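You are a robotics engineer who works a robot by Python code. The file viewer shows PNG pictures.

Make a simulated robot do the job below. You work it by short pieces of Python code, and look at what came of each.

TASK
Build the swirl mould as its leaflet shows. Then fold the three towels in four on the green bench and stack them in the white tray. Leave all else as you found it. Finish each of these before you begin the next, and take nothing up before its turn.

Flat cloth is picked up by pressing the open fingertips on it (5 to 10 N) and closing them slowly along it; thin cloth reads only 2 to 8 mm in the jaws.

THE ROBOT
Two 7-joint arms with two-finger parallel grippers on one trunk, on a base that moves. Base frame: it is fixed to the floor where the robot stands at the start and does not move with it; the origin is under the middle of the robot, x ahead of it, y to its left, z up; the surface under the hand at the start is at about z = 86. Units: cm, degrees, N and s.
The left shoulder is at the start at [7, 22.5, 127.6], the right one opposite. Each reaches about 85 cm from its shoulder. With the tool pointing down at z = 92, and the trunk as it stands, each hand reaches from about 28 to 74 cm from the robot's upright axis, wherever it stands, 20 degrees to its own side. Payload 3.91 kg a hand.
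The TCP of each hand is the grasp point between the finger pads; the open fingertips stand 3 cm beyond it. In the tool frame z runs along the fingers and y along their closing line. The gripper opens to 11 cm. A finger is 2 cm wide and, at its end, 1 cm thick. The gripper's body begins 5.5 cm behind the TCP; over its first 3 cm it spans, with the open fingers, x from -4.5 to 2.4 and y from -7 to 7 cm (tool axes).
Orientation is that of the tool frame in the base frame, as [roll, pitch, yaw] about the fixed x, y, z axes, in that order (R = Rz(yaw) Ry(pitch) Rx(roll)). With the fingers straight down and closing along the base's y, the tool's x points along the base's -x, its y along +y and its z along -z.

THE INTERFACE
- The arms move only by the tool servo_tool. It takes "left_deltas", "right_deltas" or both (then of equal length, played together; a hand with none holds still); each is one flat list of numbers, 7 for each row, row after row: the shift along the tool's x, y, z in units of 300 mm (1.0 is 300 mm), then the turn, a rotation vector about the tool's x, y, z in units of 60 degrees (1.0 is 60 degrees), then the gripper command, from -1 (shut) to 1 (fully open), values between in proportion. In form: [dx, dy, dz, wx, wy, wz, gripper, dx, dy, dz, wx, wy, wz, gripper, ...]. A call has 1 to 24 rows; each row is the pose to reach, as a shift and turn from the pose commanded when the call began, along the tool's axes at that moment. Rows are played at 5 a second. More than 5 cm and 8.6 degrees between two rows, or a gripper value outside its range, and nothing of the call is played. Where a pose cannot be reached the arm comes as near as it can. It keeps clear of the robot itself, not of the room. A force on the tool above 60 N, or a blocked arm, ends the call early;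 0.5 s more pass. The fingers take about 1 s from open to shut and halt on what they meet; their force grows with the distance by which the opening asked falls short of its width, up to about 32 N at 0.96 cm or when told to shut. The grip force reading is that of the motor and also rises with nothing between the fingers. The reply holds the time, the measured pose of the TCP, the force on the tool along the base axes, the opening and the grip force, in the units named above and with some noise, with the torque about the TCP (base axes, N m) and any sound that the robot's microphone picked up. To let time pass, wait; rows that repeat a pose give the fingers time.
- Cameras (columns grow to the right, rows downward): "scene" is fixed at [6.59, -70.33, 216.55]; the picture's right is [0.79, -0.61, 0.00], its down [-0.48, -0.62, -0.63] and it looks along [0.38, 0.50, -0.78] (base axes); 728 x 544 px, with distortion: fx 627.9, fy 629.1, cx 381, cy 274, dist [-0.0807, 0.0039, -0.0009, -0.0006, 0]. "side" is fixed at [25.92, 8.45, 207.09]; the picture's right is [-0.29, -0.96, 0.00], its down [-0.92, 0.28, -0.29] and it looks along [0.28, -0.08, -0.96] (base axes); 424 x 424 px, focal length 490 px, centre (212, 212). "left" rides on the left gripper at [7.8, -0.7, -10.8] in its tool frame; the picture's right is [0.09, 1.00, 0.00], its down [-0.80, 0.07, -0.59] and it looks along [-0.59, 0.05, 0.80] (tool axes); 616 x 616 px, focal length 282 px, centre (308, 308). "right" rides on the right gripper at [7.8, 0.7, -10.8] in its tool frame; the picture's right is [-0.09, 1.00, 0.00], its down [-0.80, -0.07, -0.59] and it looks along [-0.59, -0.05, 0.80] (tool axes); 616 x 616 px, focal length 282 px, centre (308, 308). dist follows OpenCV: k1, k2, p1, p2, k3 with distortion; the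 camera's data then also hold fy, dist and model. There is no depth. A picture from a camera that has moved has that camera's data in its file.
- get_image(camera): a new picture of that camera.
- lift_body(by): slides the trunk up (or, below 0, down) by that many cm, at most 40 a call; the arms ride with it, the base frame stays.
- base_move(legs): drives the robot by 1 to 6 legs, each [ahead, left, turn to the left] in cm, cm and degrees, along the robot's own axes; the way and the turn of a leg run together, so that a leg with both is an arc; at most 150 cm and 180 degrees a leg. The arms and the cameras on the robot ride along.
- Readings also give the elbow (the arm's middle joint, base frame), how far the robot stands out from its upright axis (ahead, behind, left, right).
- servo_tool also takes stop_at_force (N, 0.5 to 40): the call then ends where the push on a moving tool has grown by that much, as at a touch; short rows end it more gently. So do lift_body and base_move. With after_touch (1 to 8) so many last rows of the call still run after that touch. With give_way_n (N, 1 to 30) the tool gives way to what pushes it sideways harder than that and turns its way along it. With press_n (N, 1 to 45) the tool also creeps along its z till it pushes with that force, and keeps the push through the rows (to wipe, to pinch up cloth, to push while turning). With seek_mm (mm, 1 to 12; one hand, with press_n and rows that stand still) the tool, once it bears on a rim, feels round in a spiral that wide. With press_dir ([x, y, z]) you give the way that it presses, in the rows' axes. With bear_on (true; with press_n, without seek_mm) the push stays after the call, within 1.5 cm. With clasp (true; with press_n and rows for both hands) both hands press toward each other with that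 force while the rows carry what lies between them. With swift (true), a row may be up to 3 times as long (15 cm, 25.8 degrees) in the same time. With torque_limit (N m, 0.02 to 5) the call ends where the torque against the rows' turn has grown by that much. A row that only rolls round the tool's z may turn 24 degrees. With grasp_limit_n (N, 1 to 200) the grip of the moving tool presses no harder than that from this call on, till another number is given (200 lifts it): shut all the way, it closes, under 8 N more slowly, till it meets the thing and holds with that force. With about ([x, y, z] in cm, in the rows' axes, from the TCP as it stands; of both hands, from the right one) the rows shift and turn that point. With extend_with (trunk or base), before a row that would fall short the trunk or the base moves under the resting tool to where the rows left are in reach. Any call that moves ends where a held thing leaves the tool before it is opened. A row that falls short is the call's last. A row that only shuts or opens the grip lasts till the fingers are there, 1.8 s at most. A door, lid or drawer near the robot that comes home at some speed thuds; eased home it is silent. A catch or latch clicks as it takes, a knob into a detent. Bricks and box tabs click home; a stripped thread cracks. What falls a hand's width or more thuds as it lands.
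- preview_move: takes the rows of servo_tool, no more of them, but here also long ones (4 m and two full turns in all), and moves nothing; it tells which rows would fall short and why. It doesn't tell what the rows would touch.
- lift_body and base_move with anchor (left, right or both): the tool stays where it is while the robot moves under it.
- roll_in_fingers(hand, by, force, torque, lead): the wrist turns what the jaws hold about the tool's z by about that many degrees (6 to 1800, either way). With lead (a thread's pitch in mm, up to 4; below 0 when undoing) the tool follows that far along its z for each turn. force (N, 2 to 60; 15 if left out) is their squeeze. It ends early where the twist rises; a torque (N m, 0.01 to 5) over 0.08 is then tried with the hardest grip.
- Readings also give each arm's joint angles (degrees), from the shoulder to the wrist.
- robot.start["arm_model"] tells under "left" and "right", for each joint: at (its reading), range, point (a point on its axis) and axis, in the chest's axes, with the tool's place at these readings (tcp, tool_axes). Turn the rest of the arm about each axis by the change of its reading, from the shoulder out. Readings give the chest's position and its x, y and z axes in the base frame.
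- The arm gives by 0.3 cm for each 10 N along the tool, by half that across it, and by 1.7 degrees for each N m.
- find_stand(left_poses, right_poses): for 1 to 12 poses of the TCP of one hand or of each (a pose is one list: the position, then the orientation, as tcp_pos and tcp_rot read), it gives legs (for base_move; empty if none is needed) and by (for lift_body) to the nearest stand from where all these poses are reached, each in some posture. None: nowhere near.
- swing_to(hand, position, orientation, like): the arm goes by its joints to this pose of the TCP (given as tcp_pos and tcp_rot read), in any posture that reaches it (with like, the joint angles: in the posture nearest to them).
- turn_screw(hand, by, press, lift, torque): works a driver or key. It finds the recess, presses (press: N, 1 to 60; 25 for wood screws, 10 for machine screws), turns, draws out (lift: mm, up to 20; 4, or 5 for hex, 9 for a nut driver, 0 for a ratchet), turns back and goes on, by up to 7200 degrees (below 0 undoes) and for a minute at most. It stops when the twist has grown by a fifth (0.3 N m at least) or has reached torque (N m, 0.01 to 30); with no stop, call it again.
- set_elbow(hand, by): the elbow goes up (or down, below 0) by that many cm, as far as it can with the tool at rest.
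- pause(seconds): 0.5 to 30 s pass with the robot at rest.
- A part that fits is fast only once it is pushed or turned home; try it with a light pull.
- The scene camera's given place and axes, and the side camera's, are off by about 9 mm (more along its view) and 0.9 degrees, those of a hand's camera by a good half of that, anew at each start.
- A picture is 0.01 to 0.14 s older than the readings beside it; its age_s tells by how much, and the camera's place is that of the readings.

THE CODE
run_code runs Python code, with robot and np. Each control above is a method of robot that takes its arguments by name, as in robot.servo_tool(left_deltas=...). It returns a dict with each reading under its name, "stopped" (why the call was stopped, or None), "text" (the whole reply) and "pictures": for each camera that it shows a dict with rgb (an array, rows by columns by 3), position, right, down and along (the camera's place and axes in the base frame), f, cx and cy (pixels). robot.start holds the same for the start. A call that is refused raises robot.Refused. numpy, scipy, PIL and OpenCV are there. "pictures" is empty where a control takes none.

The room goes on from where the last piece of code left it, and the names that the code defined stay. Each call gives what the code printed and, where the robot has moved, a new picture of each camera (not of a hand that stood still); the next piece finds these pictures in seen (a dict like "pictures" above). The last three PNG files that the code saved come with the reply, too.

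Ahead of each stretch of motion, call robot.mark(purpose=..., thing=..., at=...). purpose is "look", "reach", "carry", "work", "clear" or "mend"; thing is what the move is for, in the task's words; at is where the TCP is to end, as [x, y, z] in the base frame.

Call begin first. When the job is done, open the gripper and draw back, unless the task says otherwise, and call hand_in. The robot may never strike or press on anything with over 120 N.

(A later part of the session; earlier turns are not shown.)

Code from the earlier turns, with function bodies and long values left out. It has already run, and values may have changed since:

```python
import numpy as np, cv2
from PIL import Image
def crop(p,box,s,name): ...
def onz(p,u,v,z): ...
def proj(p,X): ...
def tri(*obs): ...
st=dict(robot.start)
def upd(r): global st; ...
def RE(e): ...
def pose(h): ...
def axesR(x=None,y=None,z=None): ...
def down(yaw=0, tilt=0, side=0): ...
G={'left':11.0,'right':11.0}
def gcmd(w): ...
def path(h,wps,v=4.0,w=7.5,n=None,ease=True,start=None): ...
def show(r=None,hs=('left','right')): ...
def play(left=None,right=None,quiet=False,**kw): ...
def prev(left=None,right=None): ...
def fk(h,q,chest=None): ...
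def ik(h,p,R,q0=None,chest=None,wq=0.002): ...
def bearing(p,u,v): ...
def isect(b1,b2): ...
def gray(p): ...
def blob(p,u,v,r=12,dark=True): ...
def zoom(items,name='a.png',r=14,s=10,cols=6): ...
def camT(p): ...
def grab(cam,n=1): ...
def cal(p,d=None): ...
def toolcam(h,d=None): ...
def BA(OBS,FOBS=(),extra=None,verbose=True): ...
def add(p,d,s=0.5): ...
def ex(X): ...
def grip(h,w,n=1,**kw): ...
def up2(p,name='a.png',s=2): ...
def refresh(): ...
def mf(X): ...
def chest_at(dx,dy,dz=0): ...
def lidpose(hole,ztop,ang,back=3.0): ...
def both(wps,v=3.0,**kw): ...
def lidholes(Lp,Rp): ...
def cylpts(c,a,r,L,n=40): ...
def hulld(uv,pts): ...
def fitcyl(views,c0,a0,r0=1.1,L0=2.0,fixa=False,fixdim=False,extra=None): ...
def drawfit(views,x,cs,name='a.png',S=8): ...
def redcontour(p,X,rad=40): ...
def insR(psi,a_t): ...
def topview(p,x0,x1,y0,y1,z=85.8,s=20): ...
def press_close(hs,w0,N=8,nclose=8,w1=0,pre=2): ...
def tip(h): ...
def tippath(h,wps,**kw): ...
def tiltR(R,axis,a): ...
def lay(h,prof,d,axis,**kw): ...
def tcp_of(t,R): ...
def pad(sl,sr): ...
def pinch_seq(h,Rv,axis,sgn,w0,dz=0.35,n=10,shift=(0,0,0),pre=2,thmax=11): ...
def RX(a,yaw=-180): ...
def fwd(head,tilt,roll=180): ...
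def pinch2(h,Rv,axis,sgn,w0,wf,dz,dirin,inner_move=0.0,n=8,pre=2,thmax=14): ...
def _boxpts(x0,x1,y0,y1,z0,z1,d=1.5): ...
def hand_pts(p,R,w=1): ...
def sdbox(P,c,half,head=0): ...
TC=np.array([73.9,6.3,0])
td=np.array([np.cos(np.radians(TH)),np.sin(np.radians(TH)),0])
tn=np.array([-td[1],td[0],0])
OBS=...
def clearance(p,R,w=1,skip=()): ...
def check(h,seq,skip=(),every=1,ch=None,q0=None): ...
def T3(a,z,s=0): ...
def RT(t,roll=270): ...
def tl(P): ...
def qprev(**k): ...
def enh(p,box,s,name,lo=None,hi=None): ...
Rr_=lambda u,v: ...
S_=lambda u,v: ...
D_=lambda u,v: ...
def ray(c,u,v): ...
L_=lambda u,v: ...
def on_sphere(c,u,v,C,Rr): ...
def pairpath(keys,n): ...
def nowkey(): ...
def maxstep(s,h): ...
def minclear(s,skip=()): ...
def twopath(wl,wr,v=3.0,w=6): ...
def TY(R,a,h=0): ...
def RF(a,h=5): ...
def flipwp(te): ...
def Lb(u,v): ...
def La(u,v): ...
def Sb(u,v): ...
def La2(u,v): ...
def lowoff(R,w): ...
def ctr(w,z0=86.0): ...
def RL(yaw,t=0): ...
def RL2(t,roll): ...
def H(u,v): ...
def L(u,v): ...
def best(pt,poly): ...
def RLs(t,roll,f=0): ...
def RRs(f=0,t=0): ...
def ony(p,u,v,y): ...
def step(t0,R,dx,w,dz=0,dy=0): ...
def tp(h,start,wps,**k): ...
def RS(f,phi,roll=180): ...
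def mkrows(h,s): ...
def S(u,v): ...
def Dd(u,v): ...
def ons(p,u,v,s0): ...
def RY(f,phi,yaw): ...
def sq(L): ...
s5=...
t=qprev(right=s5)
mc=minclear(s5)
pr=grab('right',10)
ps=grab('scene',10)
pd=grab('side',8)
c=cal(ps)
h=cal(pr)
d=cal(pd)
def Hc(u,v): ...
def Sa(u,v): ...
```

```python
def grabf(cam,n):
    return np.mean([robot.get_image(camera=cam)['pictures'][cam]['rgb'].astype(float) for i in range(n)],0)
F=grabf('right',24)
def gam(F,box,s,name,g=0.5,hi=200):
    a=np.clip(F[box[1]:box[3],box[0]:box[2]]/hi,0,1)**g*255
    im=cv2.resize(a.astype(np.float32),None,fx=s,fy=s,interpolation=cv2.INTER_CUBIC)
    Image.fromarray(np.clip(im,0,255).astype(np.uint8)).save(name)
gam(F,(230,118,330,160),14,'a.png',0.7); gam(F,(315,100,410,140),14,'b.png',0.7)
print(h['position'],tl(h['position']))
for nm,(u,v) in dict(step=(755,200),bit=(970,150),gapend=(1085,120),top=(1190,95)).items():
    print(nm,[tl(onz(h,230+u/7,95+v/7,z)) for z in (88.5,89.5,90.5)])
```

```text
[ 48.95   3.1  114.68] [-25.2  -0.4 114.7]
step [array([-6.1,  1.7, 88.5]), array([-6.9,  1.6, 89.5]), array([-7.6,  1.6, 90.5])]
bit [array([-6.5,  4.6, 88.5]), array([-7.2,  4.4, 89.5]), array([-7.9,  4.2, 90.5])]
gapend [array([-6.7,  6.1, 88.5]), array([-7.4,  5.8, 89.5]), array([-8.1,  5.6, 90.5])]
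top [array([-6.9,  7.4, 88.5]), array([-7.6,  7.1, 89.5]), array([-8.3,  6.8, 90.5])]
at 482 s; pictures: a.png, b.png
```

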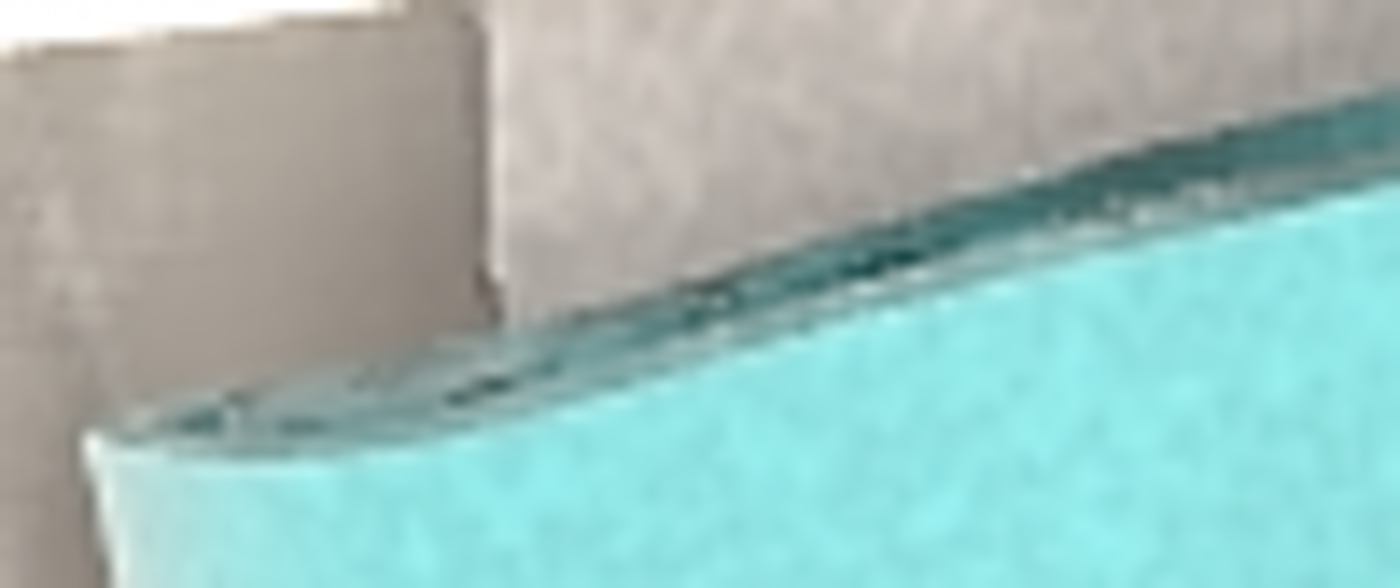

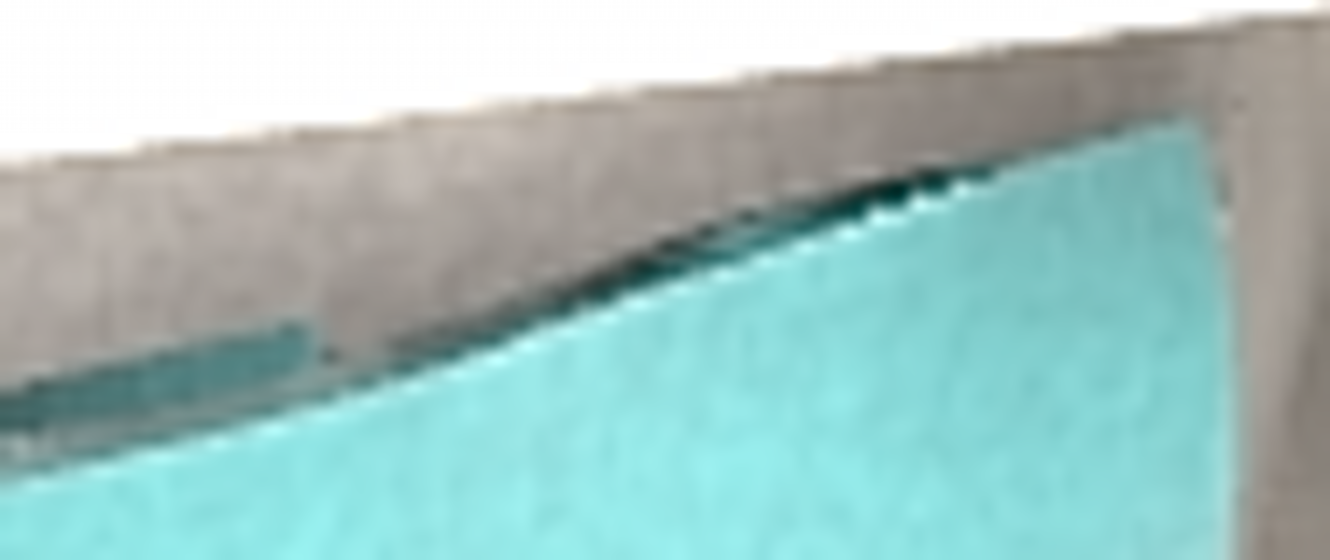

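```python
def Db(u,v): return (d,100+u/7,120+v/7)
for uv in ((555,88),(600,175),(660,275),(690,345),(720,420)): print(uv,[tl(onz(*Db(*uv),z)) for z in (92,93.5,95)])
for uv in ((362,410),(390,490),(415,550),(440,600)): print('H',uv,[tl(onz(*Hc(*uv),z)) for z in (92,93.5,95)])
for uv in ((640,690),(720,610),(800,550),(860,480)): print('S',uv,[ons(*Sa(*uv),s0) for s0 in (-7.5,-6.5)])
print('rail',[tl(onz(d,u,v,88.5)) for u,v in ((245,129),(257,172))],'board',[tl(onz(d,u,v,87.3)) for u,v in ((212,134),(259,302))])
qq=np.array(st['right_joint angles'])
for a,s_,z,f,phi,yw in [(0.9,-5.3,92.5,32,0,0),(0.9,-5.3,92.5,32,-6,0),(0.9,-5.3,92.5,30,-6,0),(0.5,-11,102.6,43,0,0),(0.5,-16,102.6,43,-8,0),(0.5,-20,102.6,43,-12,0),(0.9,0.5,97.8,37,4,0),(1.4,4.6,95.3,35,4,4)]:
    R=RY(f,phi,yw); p=tcp_of(T3(a,z,s_),R); qq,err,pts=ik('right',p,R,qq,chest_at(0,0,0)); print((a,s_,z,f,phi),qq.round(),err,minclear([(p,R,4.4 if z<93 else 1)]))
```

```text
(555, 88) [array([ 7.8, -7.3, 92. ]), array([ 7.1, -7.1, 93.5]), array([ 6.4, -6.9, 95. ])]
(600, 175) [array([ 3.9, -7.5, 92. ]), array([ 3.3, -7.3, 93.5]), array([ 2.6, -7.1, 95. ])]
(660, 275) [array([-0.6, -8. , 92. ]), array([-1.2, -7.8, 93.5]), array([-1.8, -7.6, 95. ])]
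(690, 345) [array([-3.5, -8. , 92. ]), array([-4.1, -7.8, 93.5]), array([-4.7, -7.6, 95. ])]
(720, 420) [array([-6.6, -7.9, 92. ]), array([-7.2, -7.6, 93.5]), array([-7.7, -7.4, 95. ])]
H (362, 410) [array([-3.3, -8.1, 92. ]), array([-4.8, -7.6, 93.5]), array([-6.2, -7.1, 95. ])]
H (390, 490) [array([ 1.7, -8.2, 92. ]), array([-0.1, -7.7, 93.5]), array([-1.9, -7.2, 95. ])]
H (415, 550) [array([ 6.6, -8.1, 92. ]), array([ 4.5, -7.6, 93.5]), array([ 2.4, -7.1, 95. ])]
H (440, 600) [array([11.9, -7.8, 92. ]), array([ 9.5, -7.3, 93.5]), array([ 7. , -6.8, 95. ])]
S (640, 690) [array([-4. , -7.5, 92.8]), array([-2.8, -6.5, 90.8])]
S (720, 610) [array([-0.4, -7.5, 93.7]), array([ 0.8, -6.5, 91.6])]
S (800, 550) [array([ 3.3, -7.5, 93.4]), array([ 4.6, -6.5, 91.4])]
S (860, 480) [array([ 6. , -7.5, 94.6]), array([ 7.3, -6.5, 92.6])]
rail [array([  3.7, -24.3,  88.5]), array([ -8.8, -22.2,  88.5])] board [array([  6.3, -15.9,  87.3]), array([-39.4,  -8.8,  87.3])]
(0.9, -5.3, 92.5, 32, 0) [  81.   33. -122.   25.  -28.   28.  102.] 0.01 {'shelf': 2.6, 'leaflet': 4.6, 'mould': 1.2, 'trayN': 3.4, 'trayR': -0.2}
(0.9, -5.3, 92.5, 32, -6) [  84.   35. -124.   33.  -29.   19.  101.] 0.0 {'shelf': 3.0, 'leaflet': 5.0, 'mould': 0.9, 'trayN': 3.2, 'trayR': -0.2}
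(0.9, -5.3, 92.5, 30, -6) [  84.   32. -125.   28.  -31.   22.  101.] 0.0 {'shelf': 2.1, 'leaflet': 4.1, 'mould': 1.5, 'trayN': 3.5, 'trayR': -0.1}
(0.5, -11, 102.6, 43, 0) [  92.   49. -120.   40.  -25.   24.   97.] 0.0 {'shelf': 0.8, 'leaflet': 2.2}
(0.5, -16, 102.6, 43, -8) [  89.   44. -124.   28.  -22.   27.   94.] 0.0 {'shelf': 0.4, 'leaflet': 1.9}
(0.5, -20, 102.6, 43, -12) [  81.   36. -144.    7.   -1.   39.  117.] 0.26 {'shelf': -0.0, 'leaflet': 1.7}
(0.9, 0.5, 97.8, 37, 4) [ 101.   41. -143.   57.  -15.   19.  123.] 0.0 {'shelf': 2.2, 'leaflet': 4.2, 'mould': 3.3}
(1.4, 4.6, 95.3, 35, 4) [  98.   37. -142.   56.  -14.   20.  123.] 0.0 {'shelf': 2.9, 'leaflet': 4.7, 'mould': 1.8, 'trayN': 4.7, 'trayL': 2.9}
at 482 s; pictures: none, as the robot has not moved
```

```python
prA=dict(pr); prA['rgb']=F.round().astype(np.uint8)
wp=[(T3(-7.5,104,-3),RY(35,-2,0),4.8),(T3(-2.6,99.3,-5.1),RY(35.5,-4,0),4.4)]
s=tippath('right',wp,v=2.5,w=4)
t=qprev(right=s); mc=minclear(s); print(len(s),t,mc)
assert 'every row' in t and min(mc.values(),default=5)>2
robot.mark(purpose='mend',thing='teal towel',at=list(np.round(tcp_of(T3(0.9,92.6,-5.1),RY(32,-4,0)),1)))
play(right=s); print(tl(tip('right')))
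prB=grab('right',12); up2(prB,'a.png')
def warp(p,z,A_,S_):
    cc=cal(p); Pw=TC[None,:]+A_.ravel()[:,None]*td+S_.ravel()[:,None]*tn; Pw[:,2]=z
    uv=proj(cc,Pw).reshape(*A_.shape,2)-0.5
    g=p['rgb'].astype(np.float32).mean(2); g=g/np.maximum(cv2.GaussianBlur(g,(0,0),4),5)-1
    return cv2.remap(g,uv[...,0].astype(np.float32),uv[...,1].astype(np.float32),cv2.INTER_LINEAR)
A_,S_=np.meshgrid(np.linspace(10,-9,228),np.linspace(9,-9,216),indexing='ij')
zs=np.arange(88,98,0.1); sc=[]
for z in zs:
    a=warp(prA,z,A_,S_); b=warp(prB,z,A_,S_); a=np.clip(cv2.GaussianBlur(a,(0,0),0.7),-.05,.05); b=np.clip(cv2.GaussianBlur(b,(0,0),0.7),-.05,.05)
    W=lambda x: cv2.GaussianBlur(x,(0,0),7); a=a-W(a); b=b-W(b)
    sc.append(W(a*b)/np.sqrt(W(a*a)*W(b*b)+1e-14))
sc=np.array(sc); Z=zs[sc.argmax(0)]; Q=sc.max(0)
ss=[7,5,3,1,-1,-2,-3,-4,-5,-6,-7]; print('a\\s',ss)
for a in (7,5,3,1,-1,-3,-5,-6.5):
    i=np.argmin(abs(A_[:,0]-a)); print(a,[f"{Z[i,np.argmin(abs(S_[0]-s_))]:.1f}" if Q[i,np.argmin(abs(S_[0]-s_))]>0.4 else '  - ' for s_ in ss])
```

```text
8 every row is in reach {'shelf': 3.2, 'mould': 5.0, 'trayR': 4.0}
right p [70.11, 1.01, 101.66] rot [-175.1, 35.1, -170.4] F [-1.4, -1.4, 0.3] T [0.15, -0.08, 0.27] w 4.5 gf 0.0 J [94.0, 55.1, -113.5, 60.9, -37.5, 6.3, 94.5] el [26.6, 2.0, 131.1]
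  | right joints allow a turn about the tool's z of: [350.0, -280.0]
[-2.6 -5.  99.2]
a\s [7, 5, 3, 1, -1, -2, -3, -4, -5, -6, -7]
7 ['93.6', '93.6', '93.2', '  - ', '91.0', '  - ', '95.6', '96.1', '96.2', '95.5', '95.2']
5 ['93.1', '93.1', '93.0', '92.8', '  - ', '92.8', '93.4', '94.5', '97.1', '97.0', '93.6']
3 ['92.7', '92.8', '92.9', '93.0', '92.9', '93.0', '93.1', '93.2', '93.5', '97.9', '94.3']
1 ['92.3', '92.8', '93.0', '93.1', '93.1', '93.2', '93.3', '93.4', '94.0', '94.2', '94.2']
-1 ['92.1', '92.6', '92.8', '93.1', '93.2', '93.3', '93.4', '93.6', '94.1', '94.1', '94.0']
-3 ['97.4', '91.9', '92.5', '92.9', '93.1', '93.2', '93.3', '93.4', '93.6', '93.7', '93.4']
-5 ['90.2', '91.2', '91.9', '92.4', '92.6', '92.7', '92.8', '93.0', '93.2', '93.5', '92.5']
-6.5 ['  - ', '90.4', '91.3', '92.0', '92.1', '92.3', '92.5', '92.8', '93.0', '93.0', '92.3']
at 484 s; pictures: scene, right, side, a.png
```

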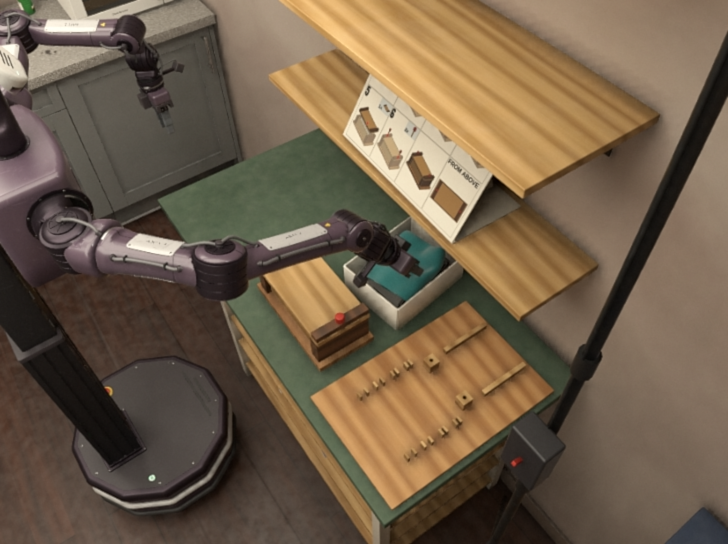

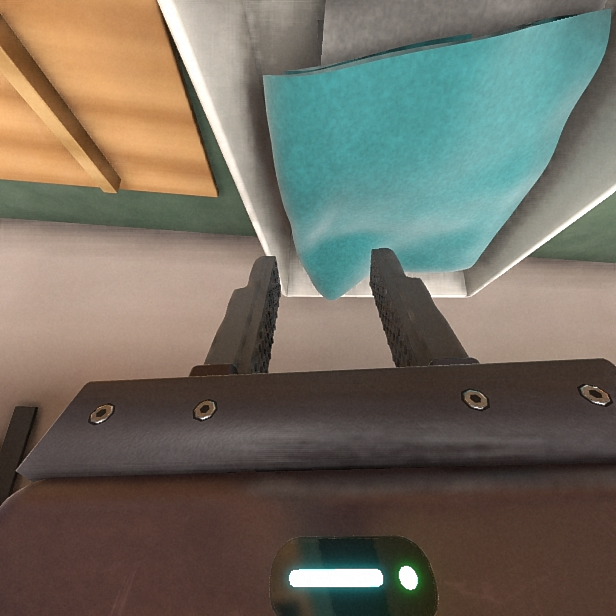

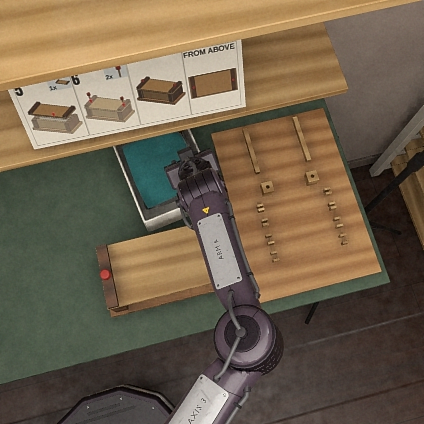

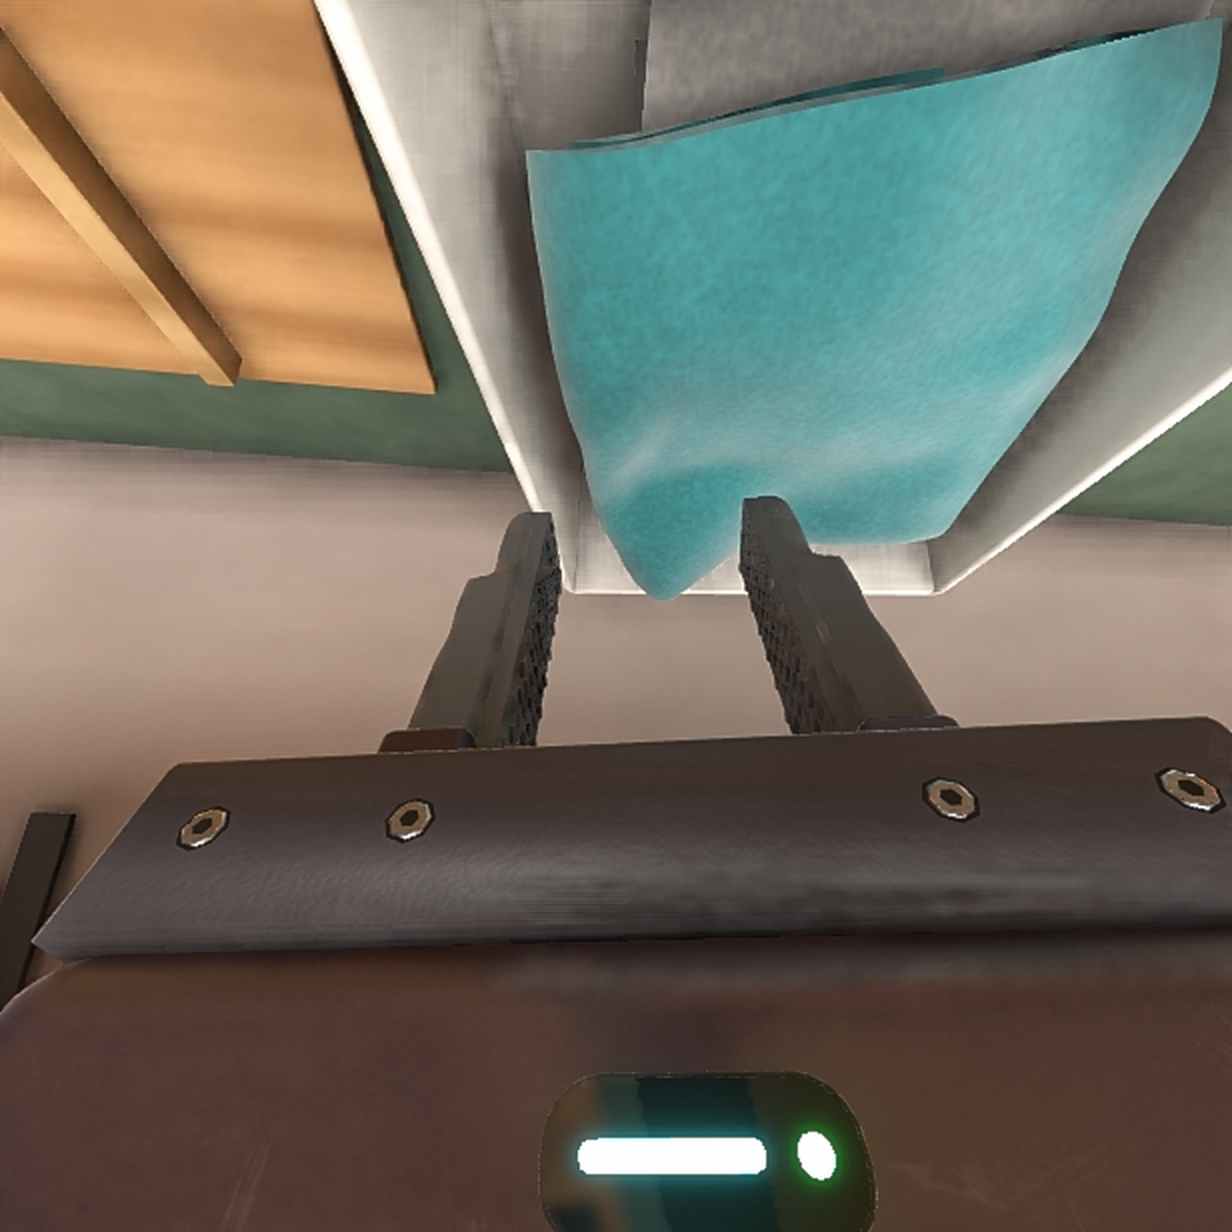

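```python
import inspect
pr=grab('right',4); ps_=grab('side',6); pc=grab('scene',6)
up2(pr,'a.png',2)
c=proj(ps_,T3(0,93,0)).astype(int); print(c)
crop(ps_,(max(0,c[0]-90),max(0,c[1]-90),c[0]+90,c[1]+90),5,'b.png')
c=proj(pc,T3(0,93,0)).astype(int); print(c)
crop(pc,(c[0]-100,c[1]-80,c[0]+100,c[1]+80),5,'c.png')
print(tl(tip('right')),G, st['right_tcp_pos'])
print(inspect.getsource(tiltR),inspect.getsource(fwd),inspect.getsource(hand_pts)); print(OBS)
```

```text
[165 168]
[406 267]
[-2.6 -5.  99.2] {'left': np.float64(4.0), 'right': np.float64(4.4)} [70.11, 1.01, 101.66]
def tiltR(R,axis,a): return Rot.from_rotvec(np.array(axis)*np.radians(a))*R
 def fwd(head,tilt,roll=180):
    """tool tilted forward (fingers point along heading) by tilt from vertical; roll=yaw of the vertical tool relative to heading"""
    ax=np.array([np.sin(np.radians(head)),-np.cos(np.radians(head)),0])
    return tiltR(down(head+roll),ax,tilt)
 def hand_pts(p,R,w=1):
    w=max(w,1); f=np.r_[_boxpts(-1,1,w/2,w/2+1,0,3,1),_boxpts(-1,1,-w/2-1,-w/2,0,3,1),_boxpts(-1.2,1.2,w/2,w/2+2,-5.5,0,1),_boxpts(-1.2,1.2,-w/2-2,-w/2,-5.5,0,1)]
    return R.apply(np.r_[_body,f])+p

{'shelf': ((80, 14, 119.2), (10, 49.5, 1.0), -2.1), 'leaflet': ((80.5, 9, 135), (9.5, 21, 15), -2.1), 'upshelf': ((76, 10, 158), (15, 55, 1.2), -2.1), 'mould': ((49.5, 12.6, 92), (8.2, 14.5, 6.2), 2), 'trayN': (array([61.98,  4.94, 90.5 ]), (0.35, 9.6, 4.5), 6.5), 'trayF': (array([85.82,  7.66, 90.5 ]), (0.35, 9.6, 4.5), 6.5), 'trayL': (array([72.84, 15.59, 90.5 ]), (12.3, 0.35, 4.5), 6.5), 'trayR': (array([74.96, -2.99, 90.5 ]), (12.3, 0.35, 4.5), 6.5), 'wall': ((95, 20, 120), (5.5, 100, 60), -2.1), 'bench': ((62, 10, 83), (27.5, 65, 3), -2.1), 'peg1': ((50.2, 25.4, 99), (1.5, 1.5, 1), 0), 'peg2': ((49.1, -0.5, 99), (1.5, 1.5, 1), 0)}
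at 484 s; pictures: a.png, b.png, c.png
```

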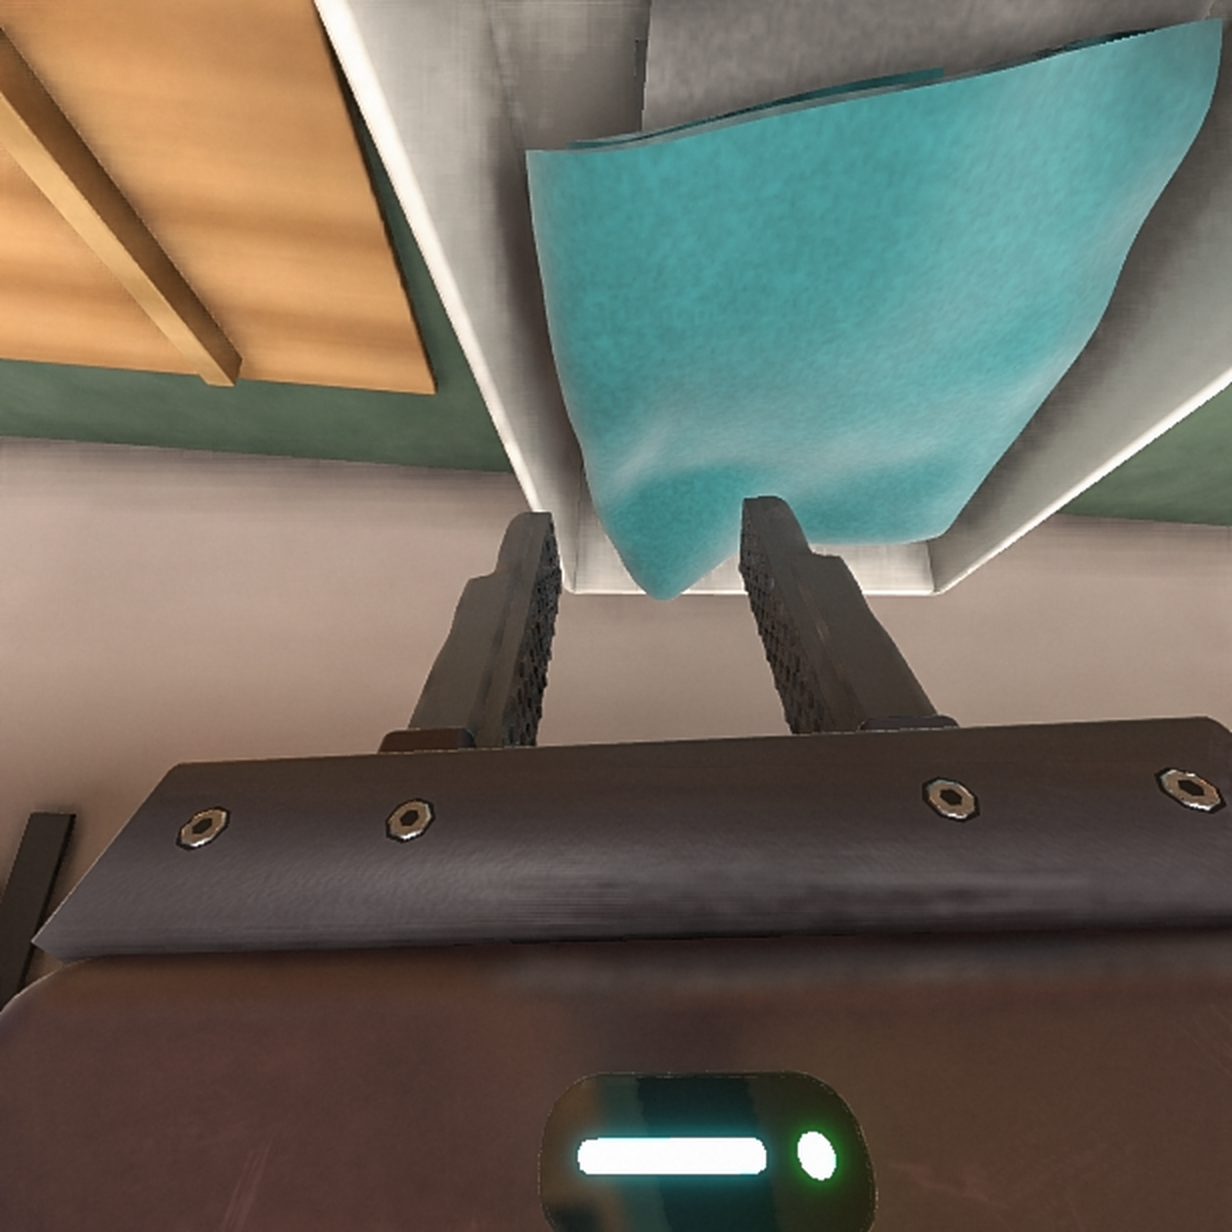

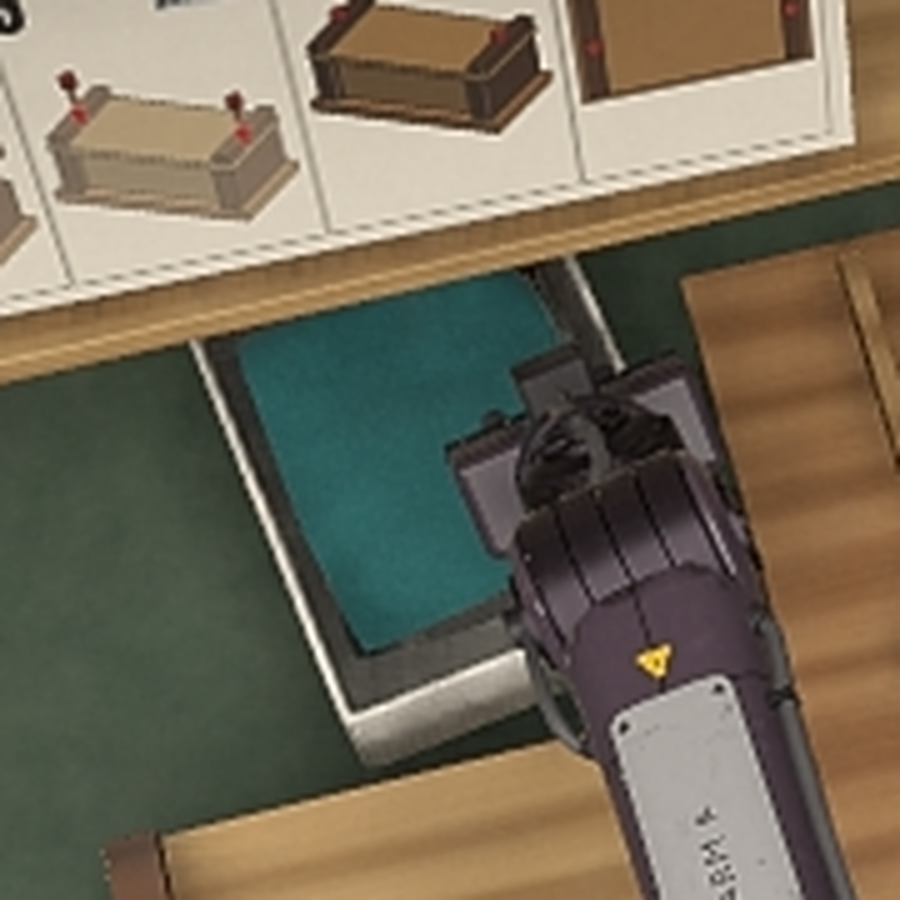

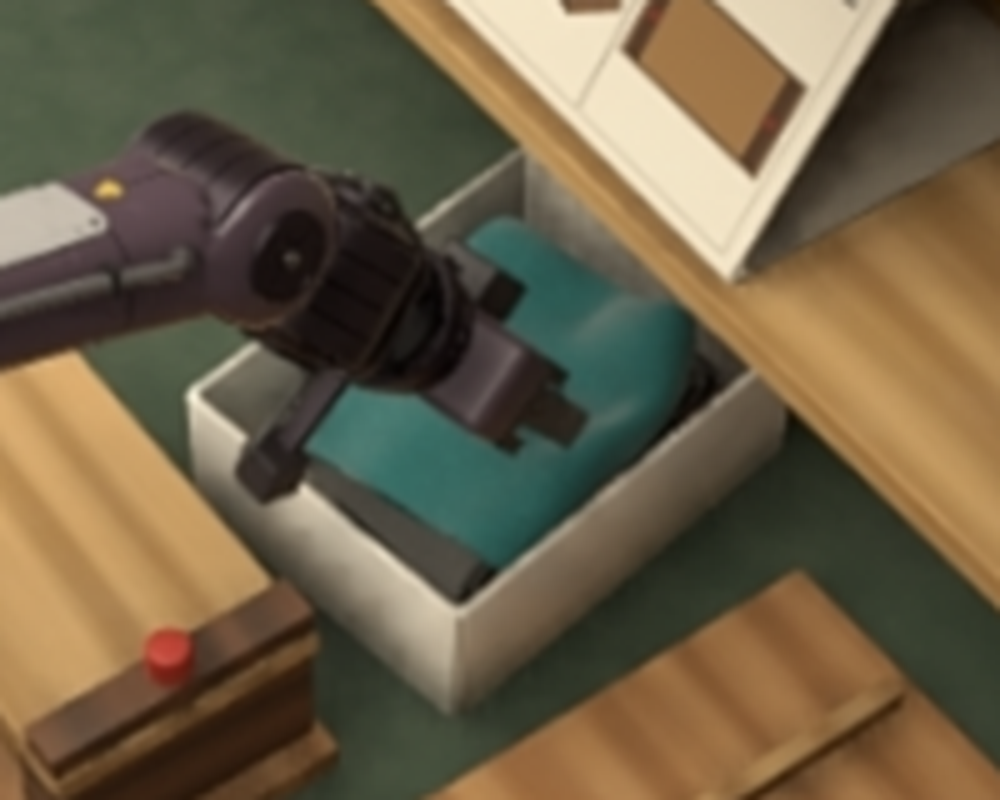

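```python
for phi in (-4,-6,-8):
  for s_ in (-5.1,-5.4):
    R=RY(32,phi,0)
    print(phi,s_,{k:round(float(v),2) for k,v in clearance(tcp_of(T3(0.9,92.3,s_),R),R,4.4).items() if v<3.5}, [tl(T3(0.9,92.3,s_)+sg*2.2*R.as_matrix()[:,1]) for sg in (1,-1)])
s=tippath('right',[(T3(-0.6,95.6,-5.15),RY(33.5,-5,0),4.4),(T3(0.9,92.3,-5.2),RY(32,-6,0),4.4)],v=1.2,w=3)
print(len(s),minclear(s),qprev(right=s))
```

```text
-4 -5.1 {'shelf': 2.94, 'mould': 0.79, 'trayN': 3.1, 'trayR': -0.16} [array([ 0.9, -2.9, 92.1]), array([ 0.9, -7.3, 92.5])]
-4 -5.4 {'shelf': 2.91, 'mould': 0.8, 'trayN': 3.1, 'trayR': -0.24} [array([ 0.9, -3.2, 92.1]), array([ 0.9, -7.6, 92.5])]
-6 -5.1 {'shelf': 3.09, 'mould': 0.69, 'trayN': 2.99, 'trayR': -0.08} [array([ 0.9, -2.9, 92.1]), array([ 0.9, -7.3, 92.5])]
-6 -5.4 {'shelf': 3.05, 'mould': 0.7, 'trayN': 2.99, 'trayR': -0.32} [array([ 0.9, -3.2, 92.1]), array([ 0.9, -7.6, 92.5])]
-8 -5.1 {'shelf': 3.24, 'mould': 0.59, 'trayN': 2.88, 'trayR': 0.01} [array([ 0.9, -2.9, 92. ]), array([ 0.9, -7.3, 92.6])]
-8 -5.4 {'shelf': 3.2, 'mould': 0.61, 'trayN': 2.88, 'trayR': -0.23} [array([ 0.9, -3.2, 92. ]), array([ 0.9, -7.6, 92.6])]
8 {'shelf': 3.1, 'mould': 0.7, 'trayN': 3.0, 'trayR': -0.2} every row is in reach
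at 484 s; pictures: scene, side
```

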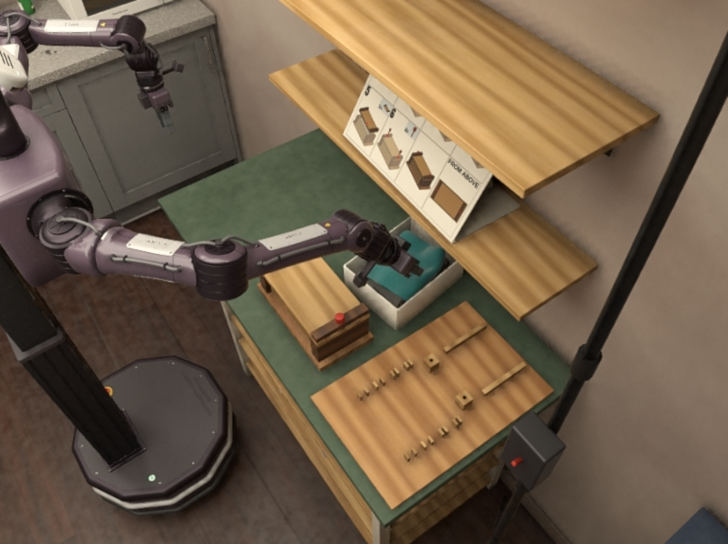

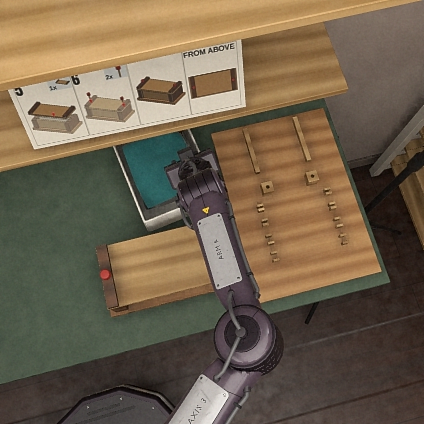

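```python
robot.mark(purpose='mend',thing='teal towel',at=[float(x) for x in tcp_of(T3(0.9,92.3,-5.0),RY(32,-6,0)).round(1)])
s=tippath('right',[(T3(-0.6,95.6,-5.0),RY(33.5,-5,0),4.4),(T3(0.9,92.3,-5.0),RY(32,-6,0),4.4)],v=1.2,w=3)
print(minclear(s),qprev(right=s), st['right_force'] if 'right_force' in st else [k for k in st])
r=play(right=s,stop_at_force=6)
print(tl(tip('right')))
pr=grab('right',4); up2(pr,'a.png',2)
pc=grab('scene',6); c=proj(pc,T3(0,93,0)).astype(int); crop(pc,(c[0]-100,c[1]-80,c[0]+100,c[1]+80),5,'c.png')
```

```text
{'shelf': 3.1, 'mould': 0.7, 'trayN': 3.0, 'trayR': 0.0} every row is in reach ['stopped', 'text', 'clock', 'left_tcp_pos', 'left_tcp_rot', 'left_ft_force', 'left_ft_torque', 'left_gripper_width', 'left_finger_force', 'left_joint angles', 'left_elbow', 'right_tcp_pos', 'right_tcp_rot', 'right_ft_force', 'right_ft_torque', 'right_gripper_width', 'right_finger_force', 'right_joint angles', 'right_elbow', 'trunk travel left (down, up)', 'robot x, y, heading', 'stands out', 'chest position', 'chest axes', 'pictures', 'arm_model', "left joints allow a turn about the tool's z of", "right joints allow a turn about the tool's z of", 'left_mean force', 'right_mean force', 'stopped in row 15 (right hand)', 'stopped in row 14 (right hand)', 'stopped in row 16 (right hand)', 'stopped in row 6 (left hand)']
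right p [73.82, 1.46, 94.92] rot [-172.7, 31.7, -169.5] F [-3.7, -1.6, 2.7] T [0.15, -0.29, 0.28] w 4.48 gf 0.1 J [82.7, 38.2, -114.1, 35.6, -34.2, 13.3, 93.4] el [32.4, 8.4, 126.7]
  | right joints allow a turn about the tool's z of: [340.0, -290.0]
[ 1.  -5.1 92.4]
at 487 s; pictures: scene, right, side, a.png, c.png
```

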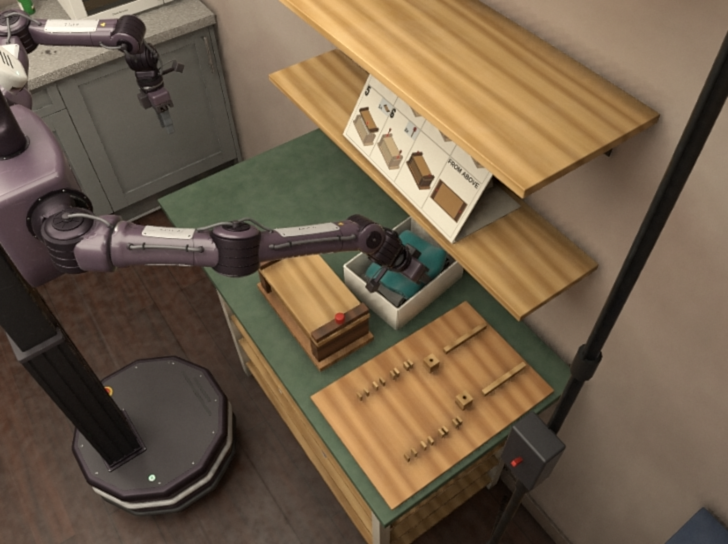

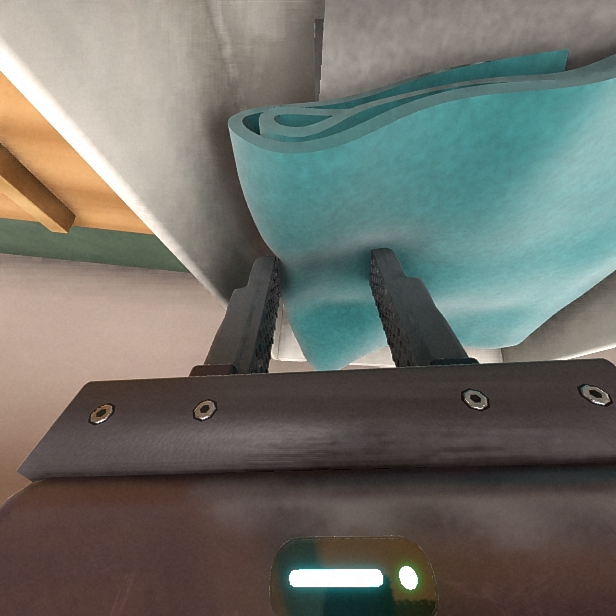

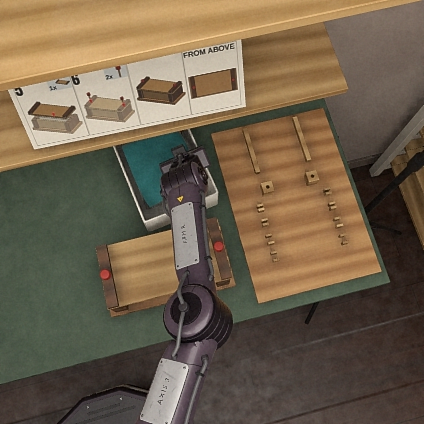

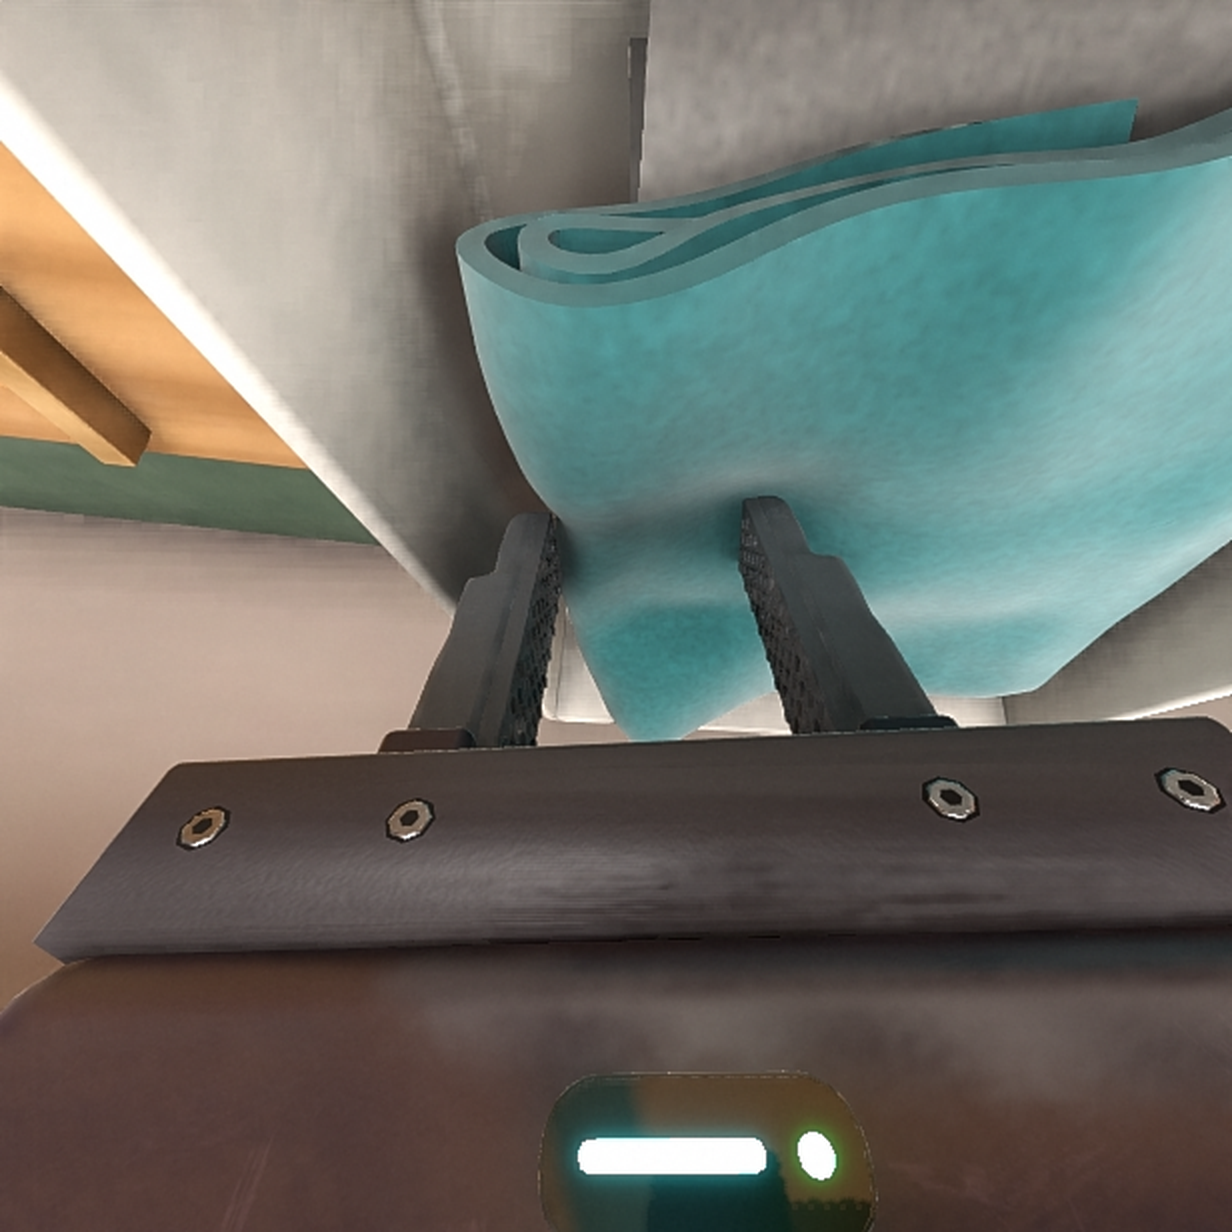

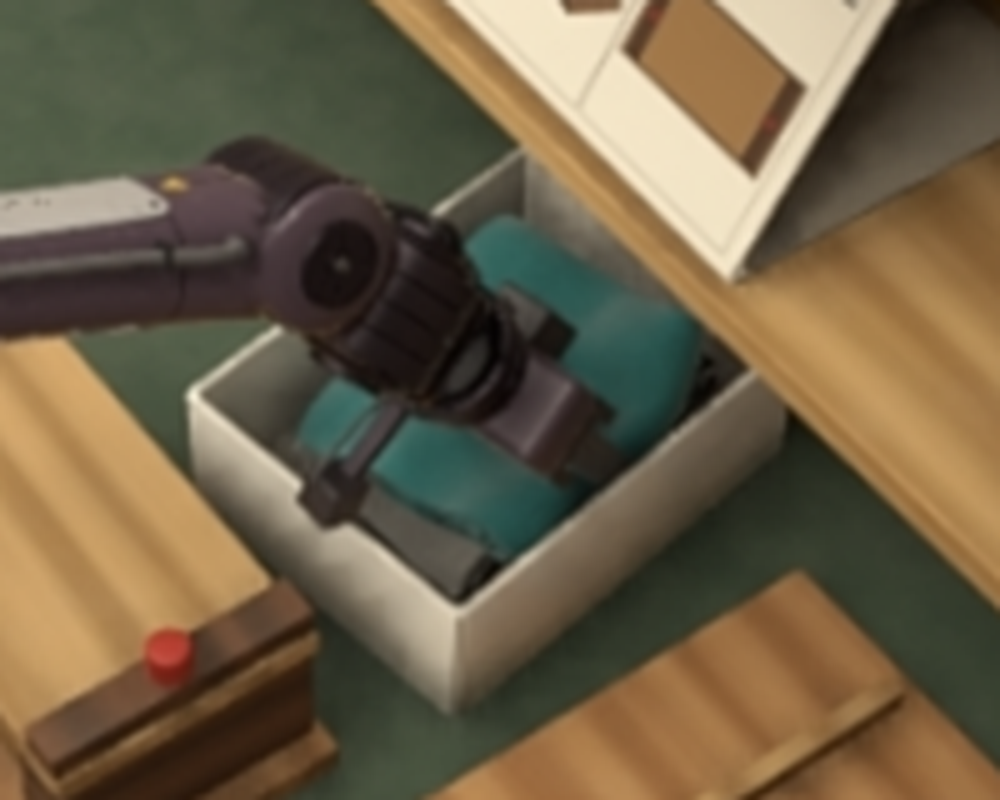

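```python
F=np.mean([robot.get_image(camera='right')['right_ft_force'] for i in range(6)],0); print(F)
p,R=pose('right'); p=tcp_of(T3(0.9,92.3,-5.0),RY(32,-6,0)); R=RY(32,-6,0)
r=play(right=[(p,R,w) for w in (4.0,3.6,3.2,2.8,2.4)])
pr=grab('right',4); up2(pr,'a.png',2)
pc=grab('scene',6); c=proj(pc,T3(0,93,0)).astype(int); crop(pc,(c[0]-100,c[1]-80,c[0]+100,c[1]+80),5,'c.png')
```

```text
Traceback (most recent call last):
  File "code222", line 1, in <module>
    F=np.mean([robot.get_image(camera='right')['right_ft_force'] for i in range(6)],0); print(F)
               ~~~~~~~~~~~~~~~~~~~~~~~~~~~~~~~^^^^^^^^^^^^^^^^^^
KeyError: 'right_ft_force'
at 487 s; pictures: none, as the robot has not moved
```

```python
R=RY(32,-6,0); p=tcp_of(T3(0.9,92.3,-5.0),R)
r=play(right=[(p,R,w) for w in (4.0,3.6,3.2,2.8,2.4)])
pr=grab('right',4); up2(pr,'a.png',2)
pc=grab('scene',6); c=proj(pc,T3(0,93,0)).astype(int); crop(pc,(c[0]-100,c[1]-80,c[0]+100,c[1]+80),5,'c.png')
```

```text
right p [73.79, 1.54, 94.84] rot [-172.7, 32.0, -169.9] F [-2.1, -1.8, 2.2] T [0.34, -0.22, 0.12] w 2.45 gf 1.9 J [82.6, 38.5, -113.6, 36.3, -34.0, 12.5, 93.7] el [32.3, 8.2, 126.6]
  | left_mean force: [0.47, 0.16, 1.88]
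  | right_mean force: [-1.96, -0.56, 2.79]
  | right joints allow a turn about the tool's z of: [340.0, -290.0]
at 489 s; pictures: scene, right, side, a.png, c.png
```

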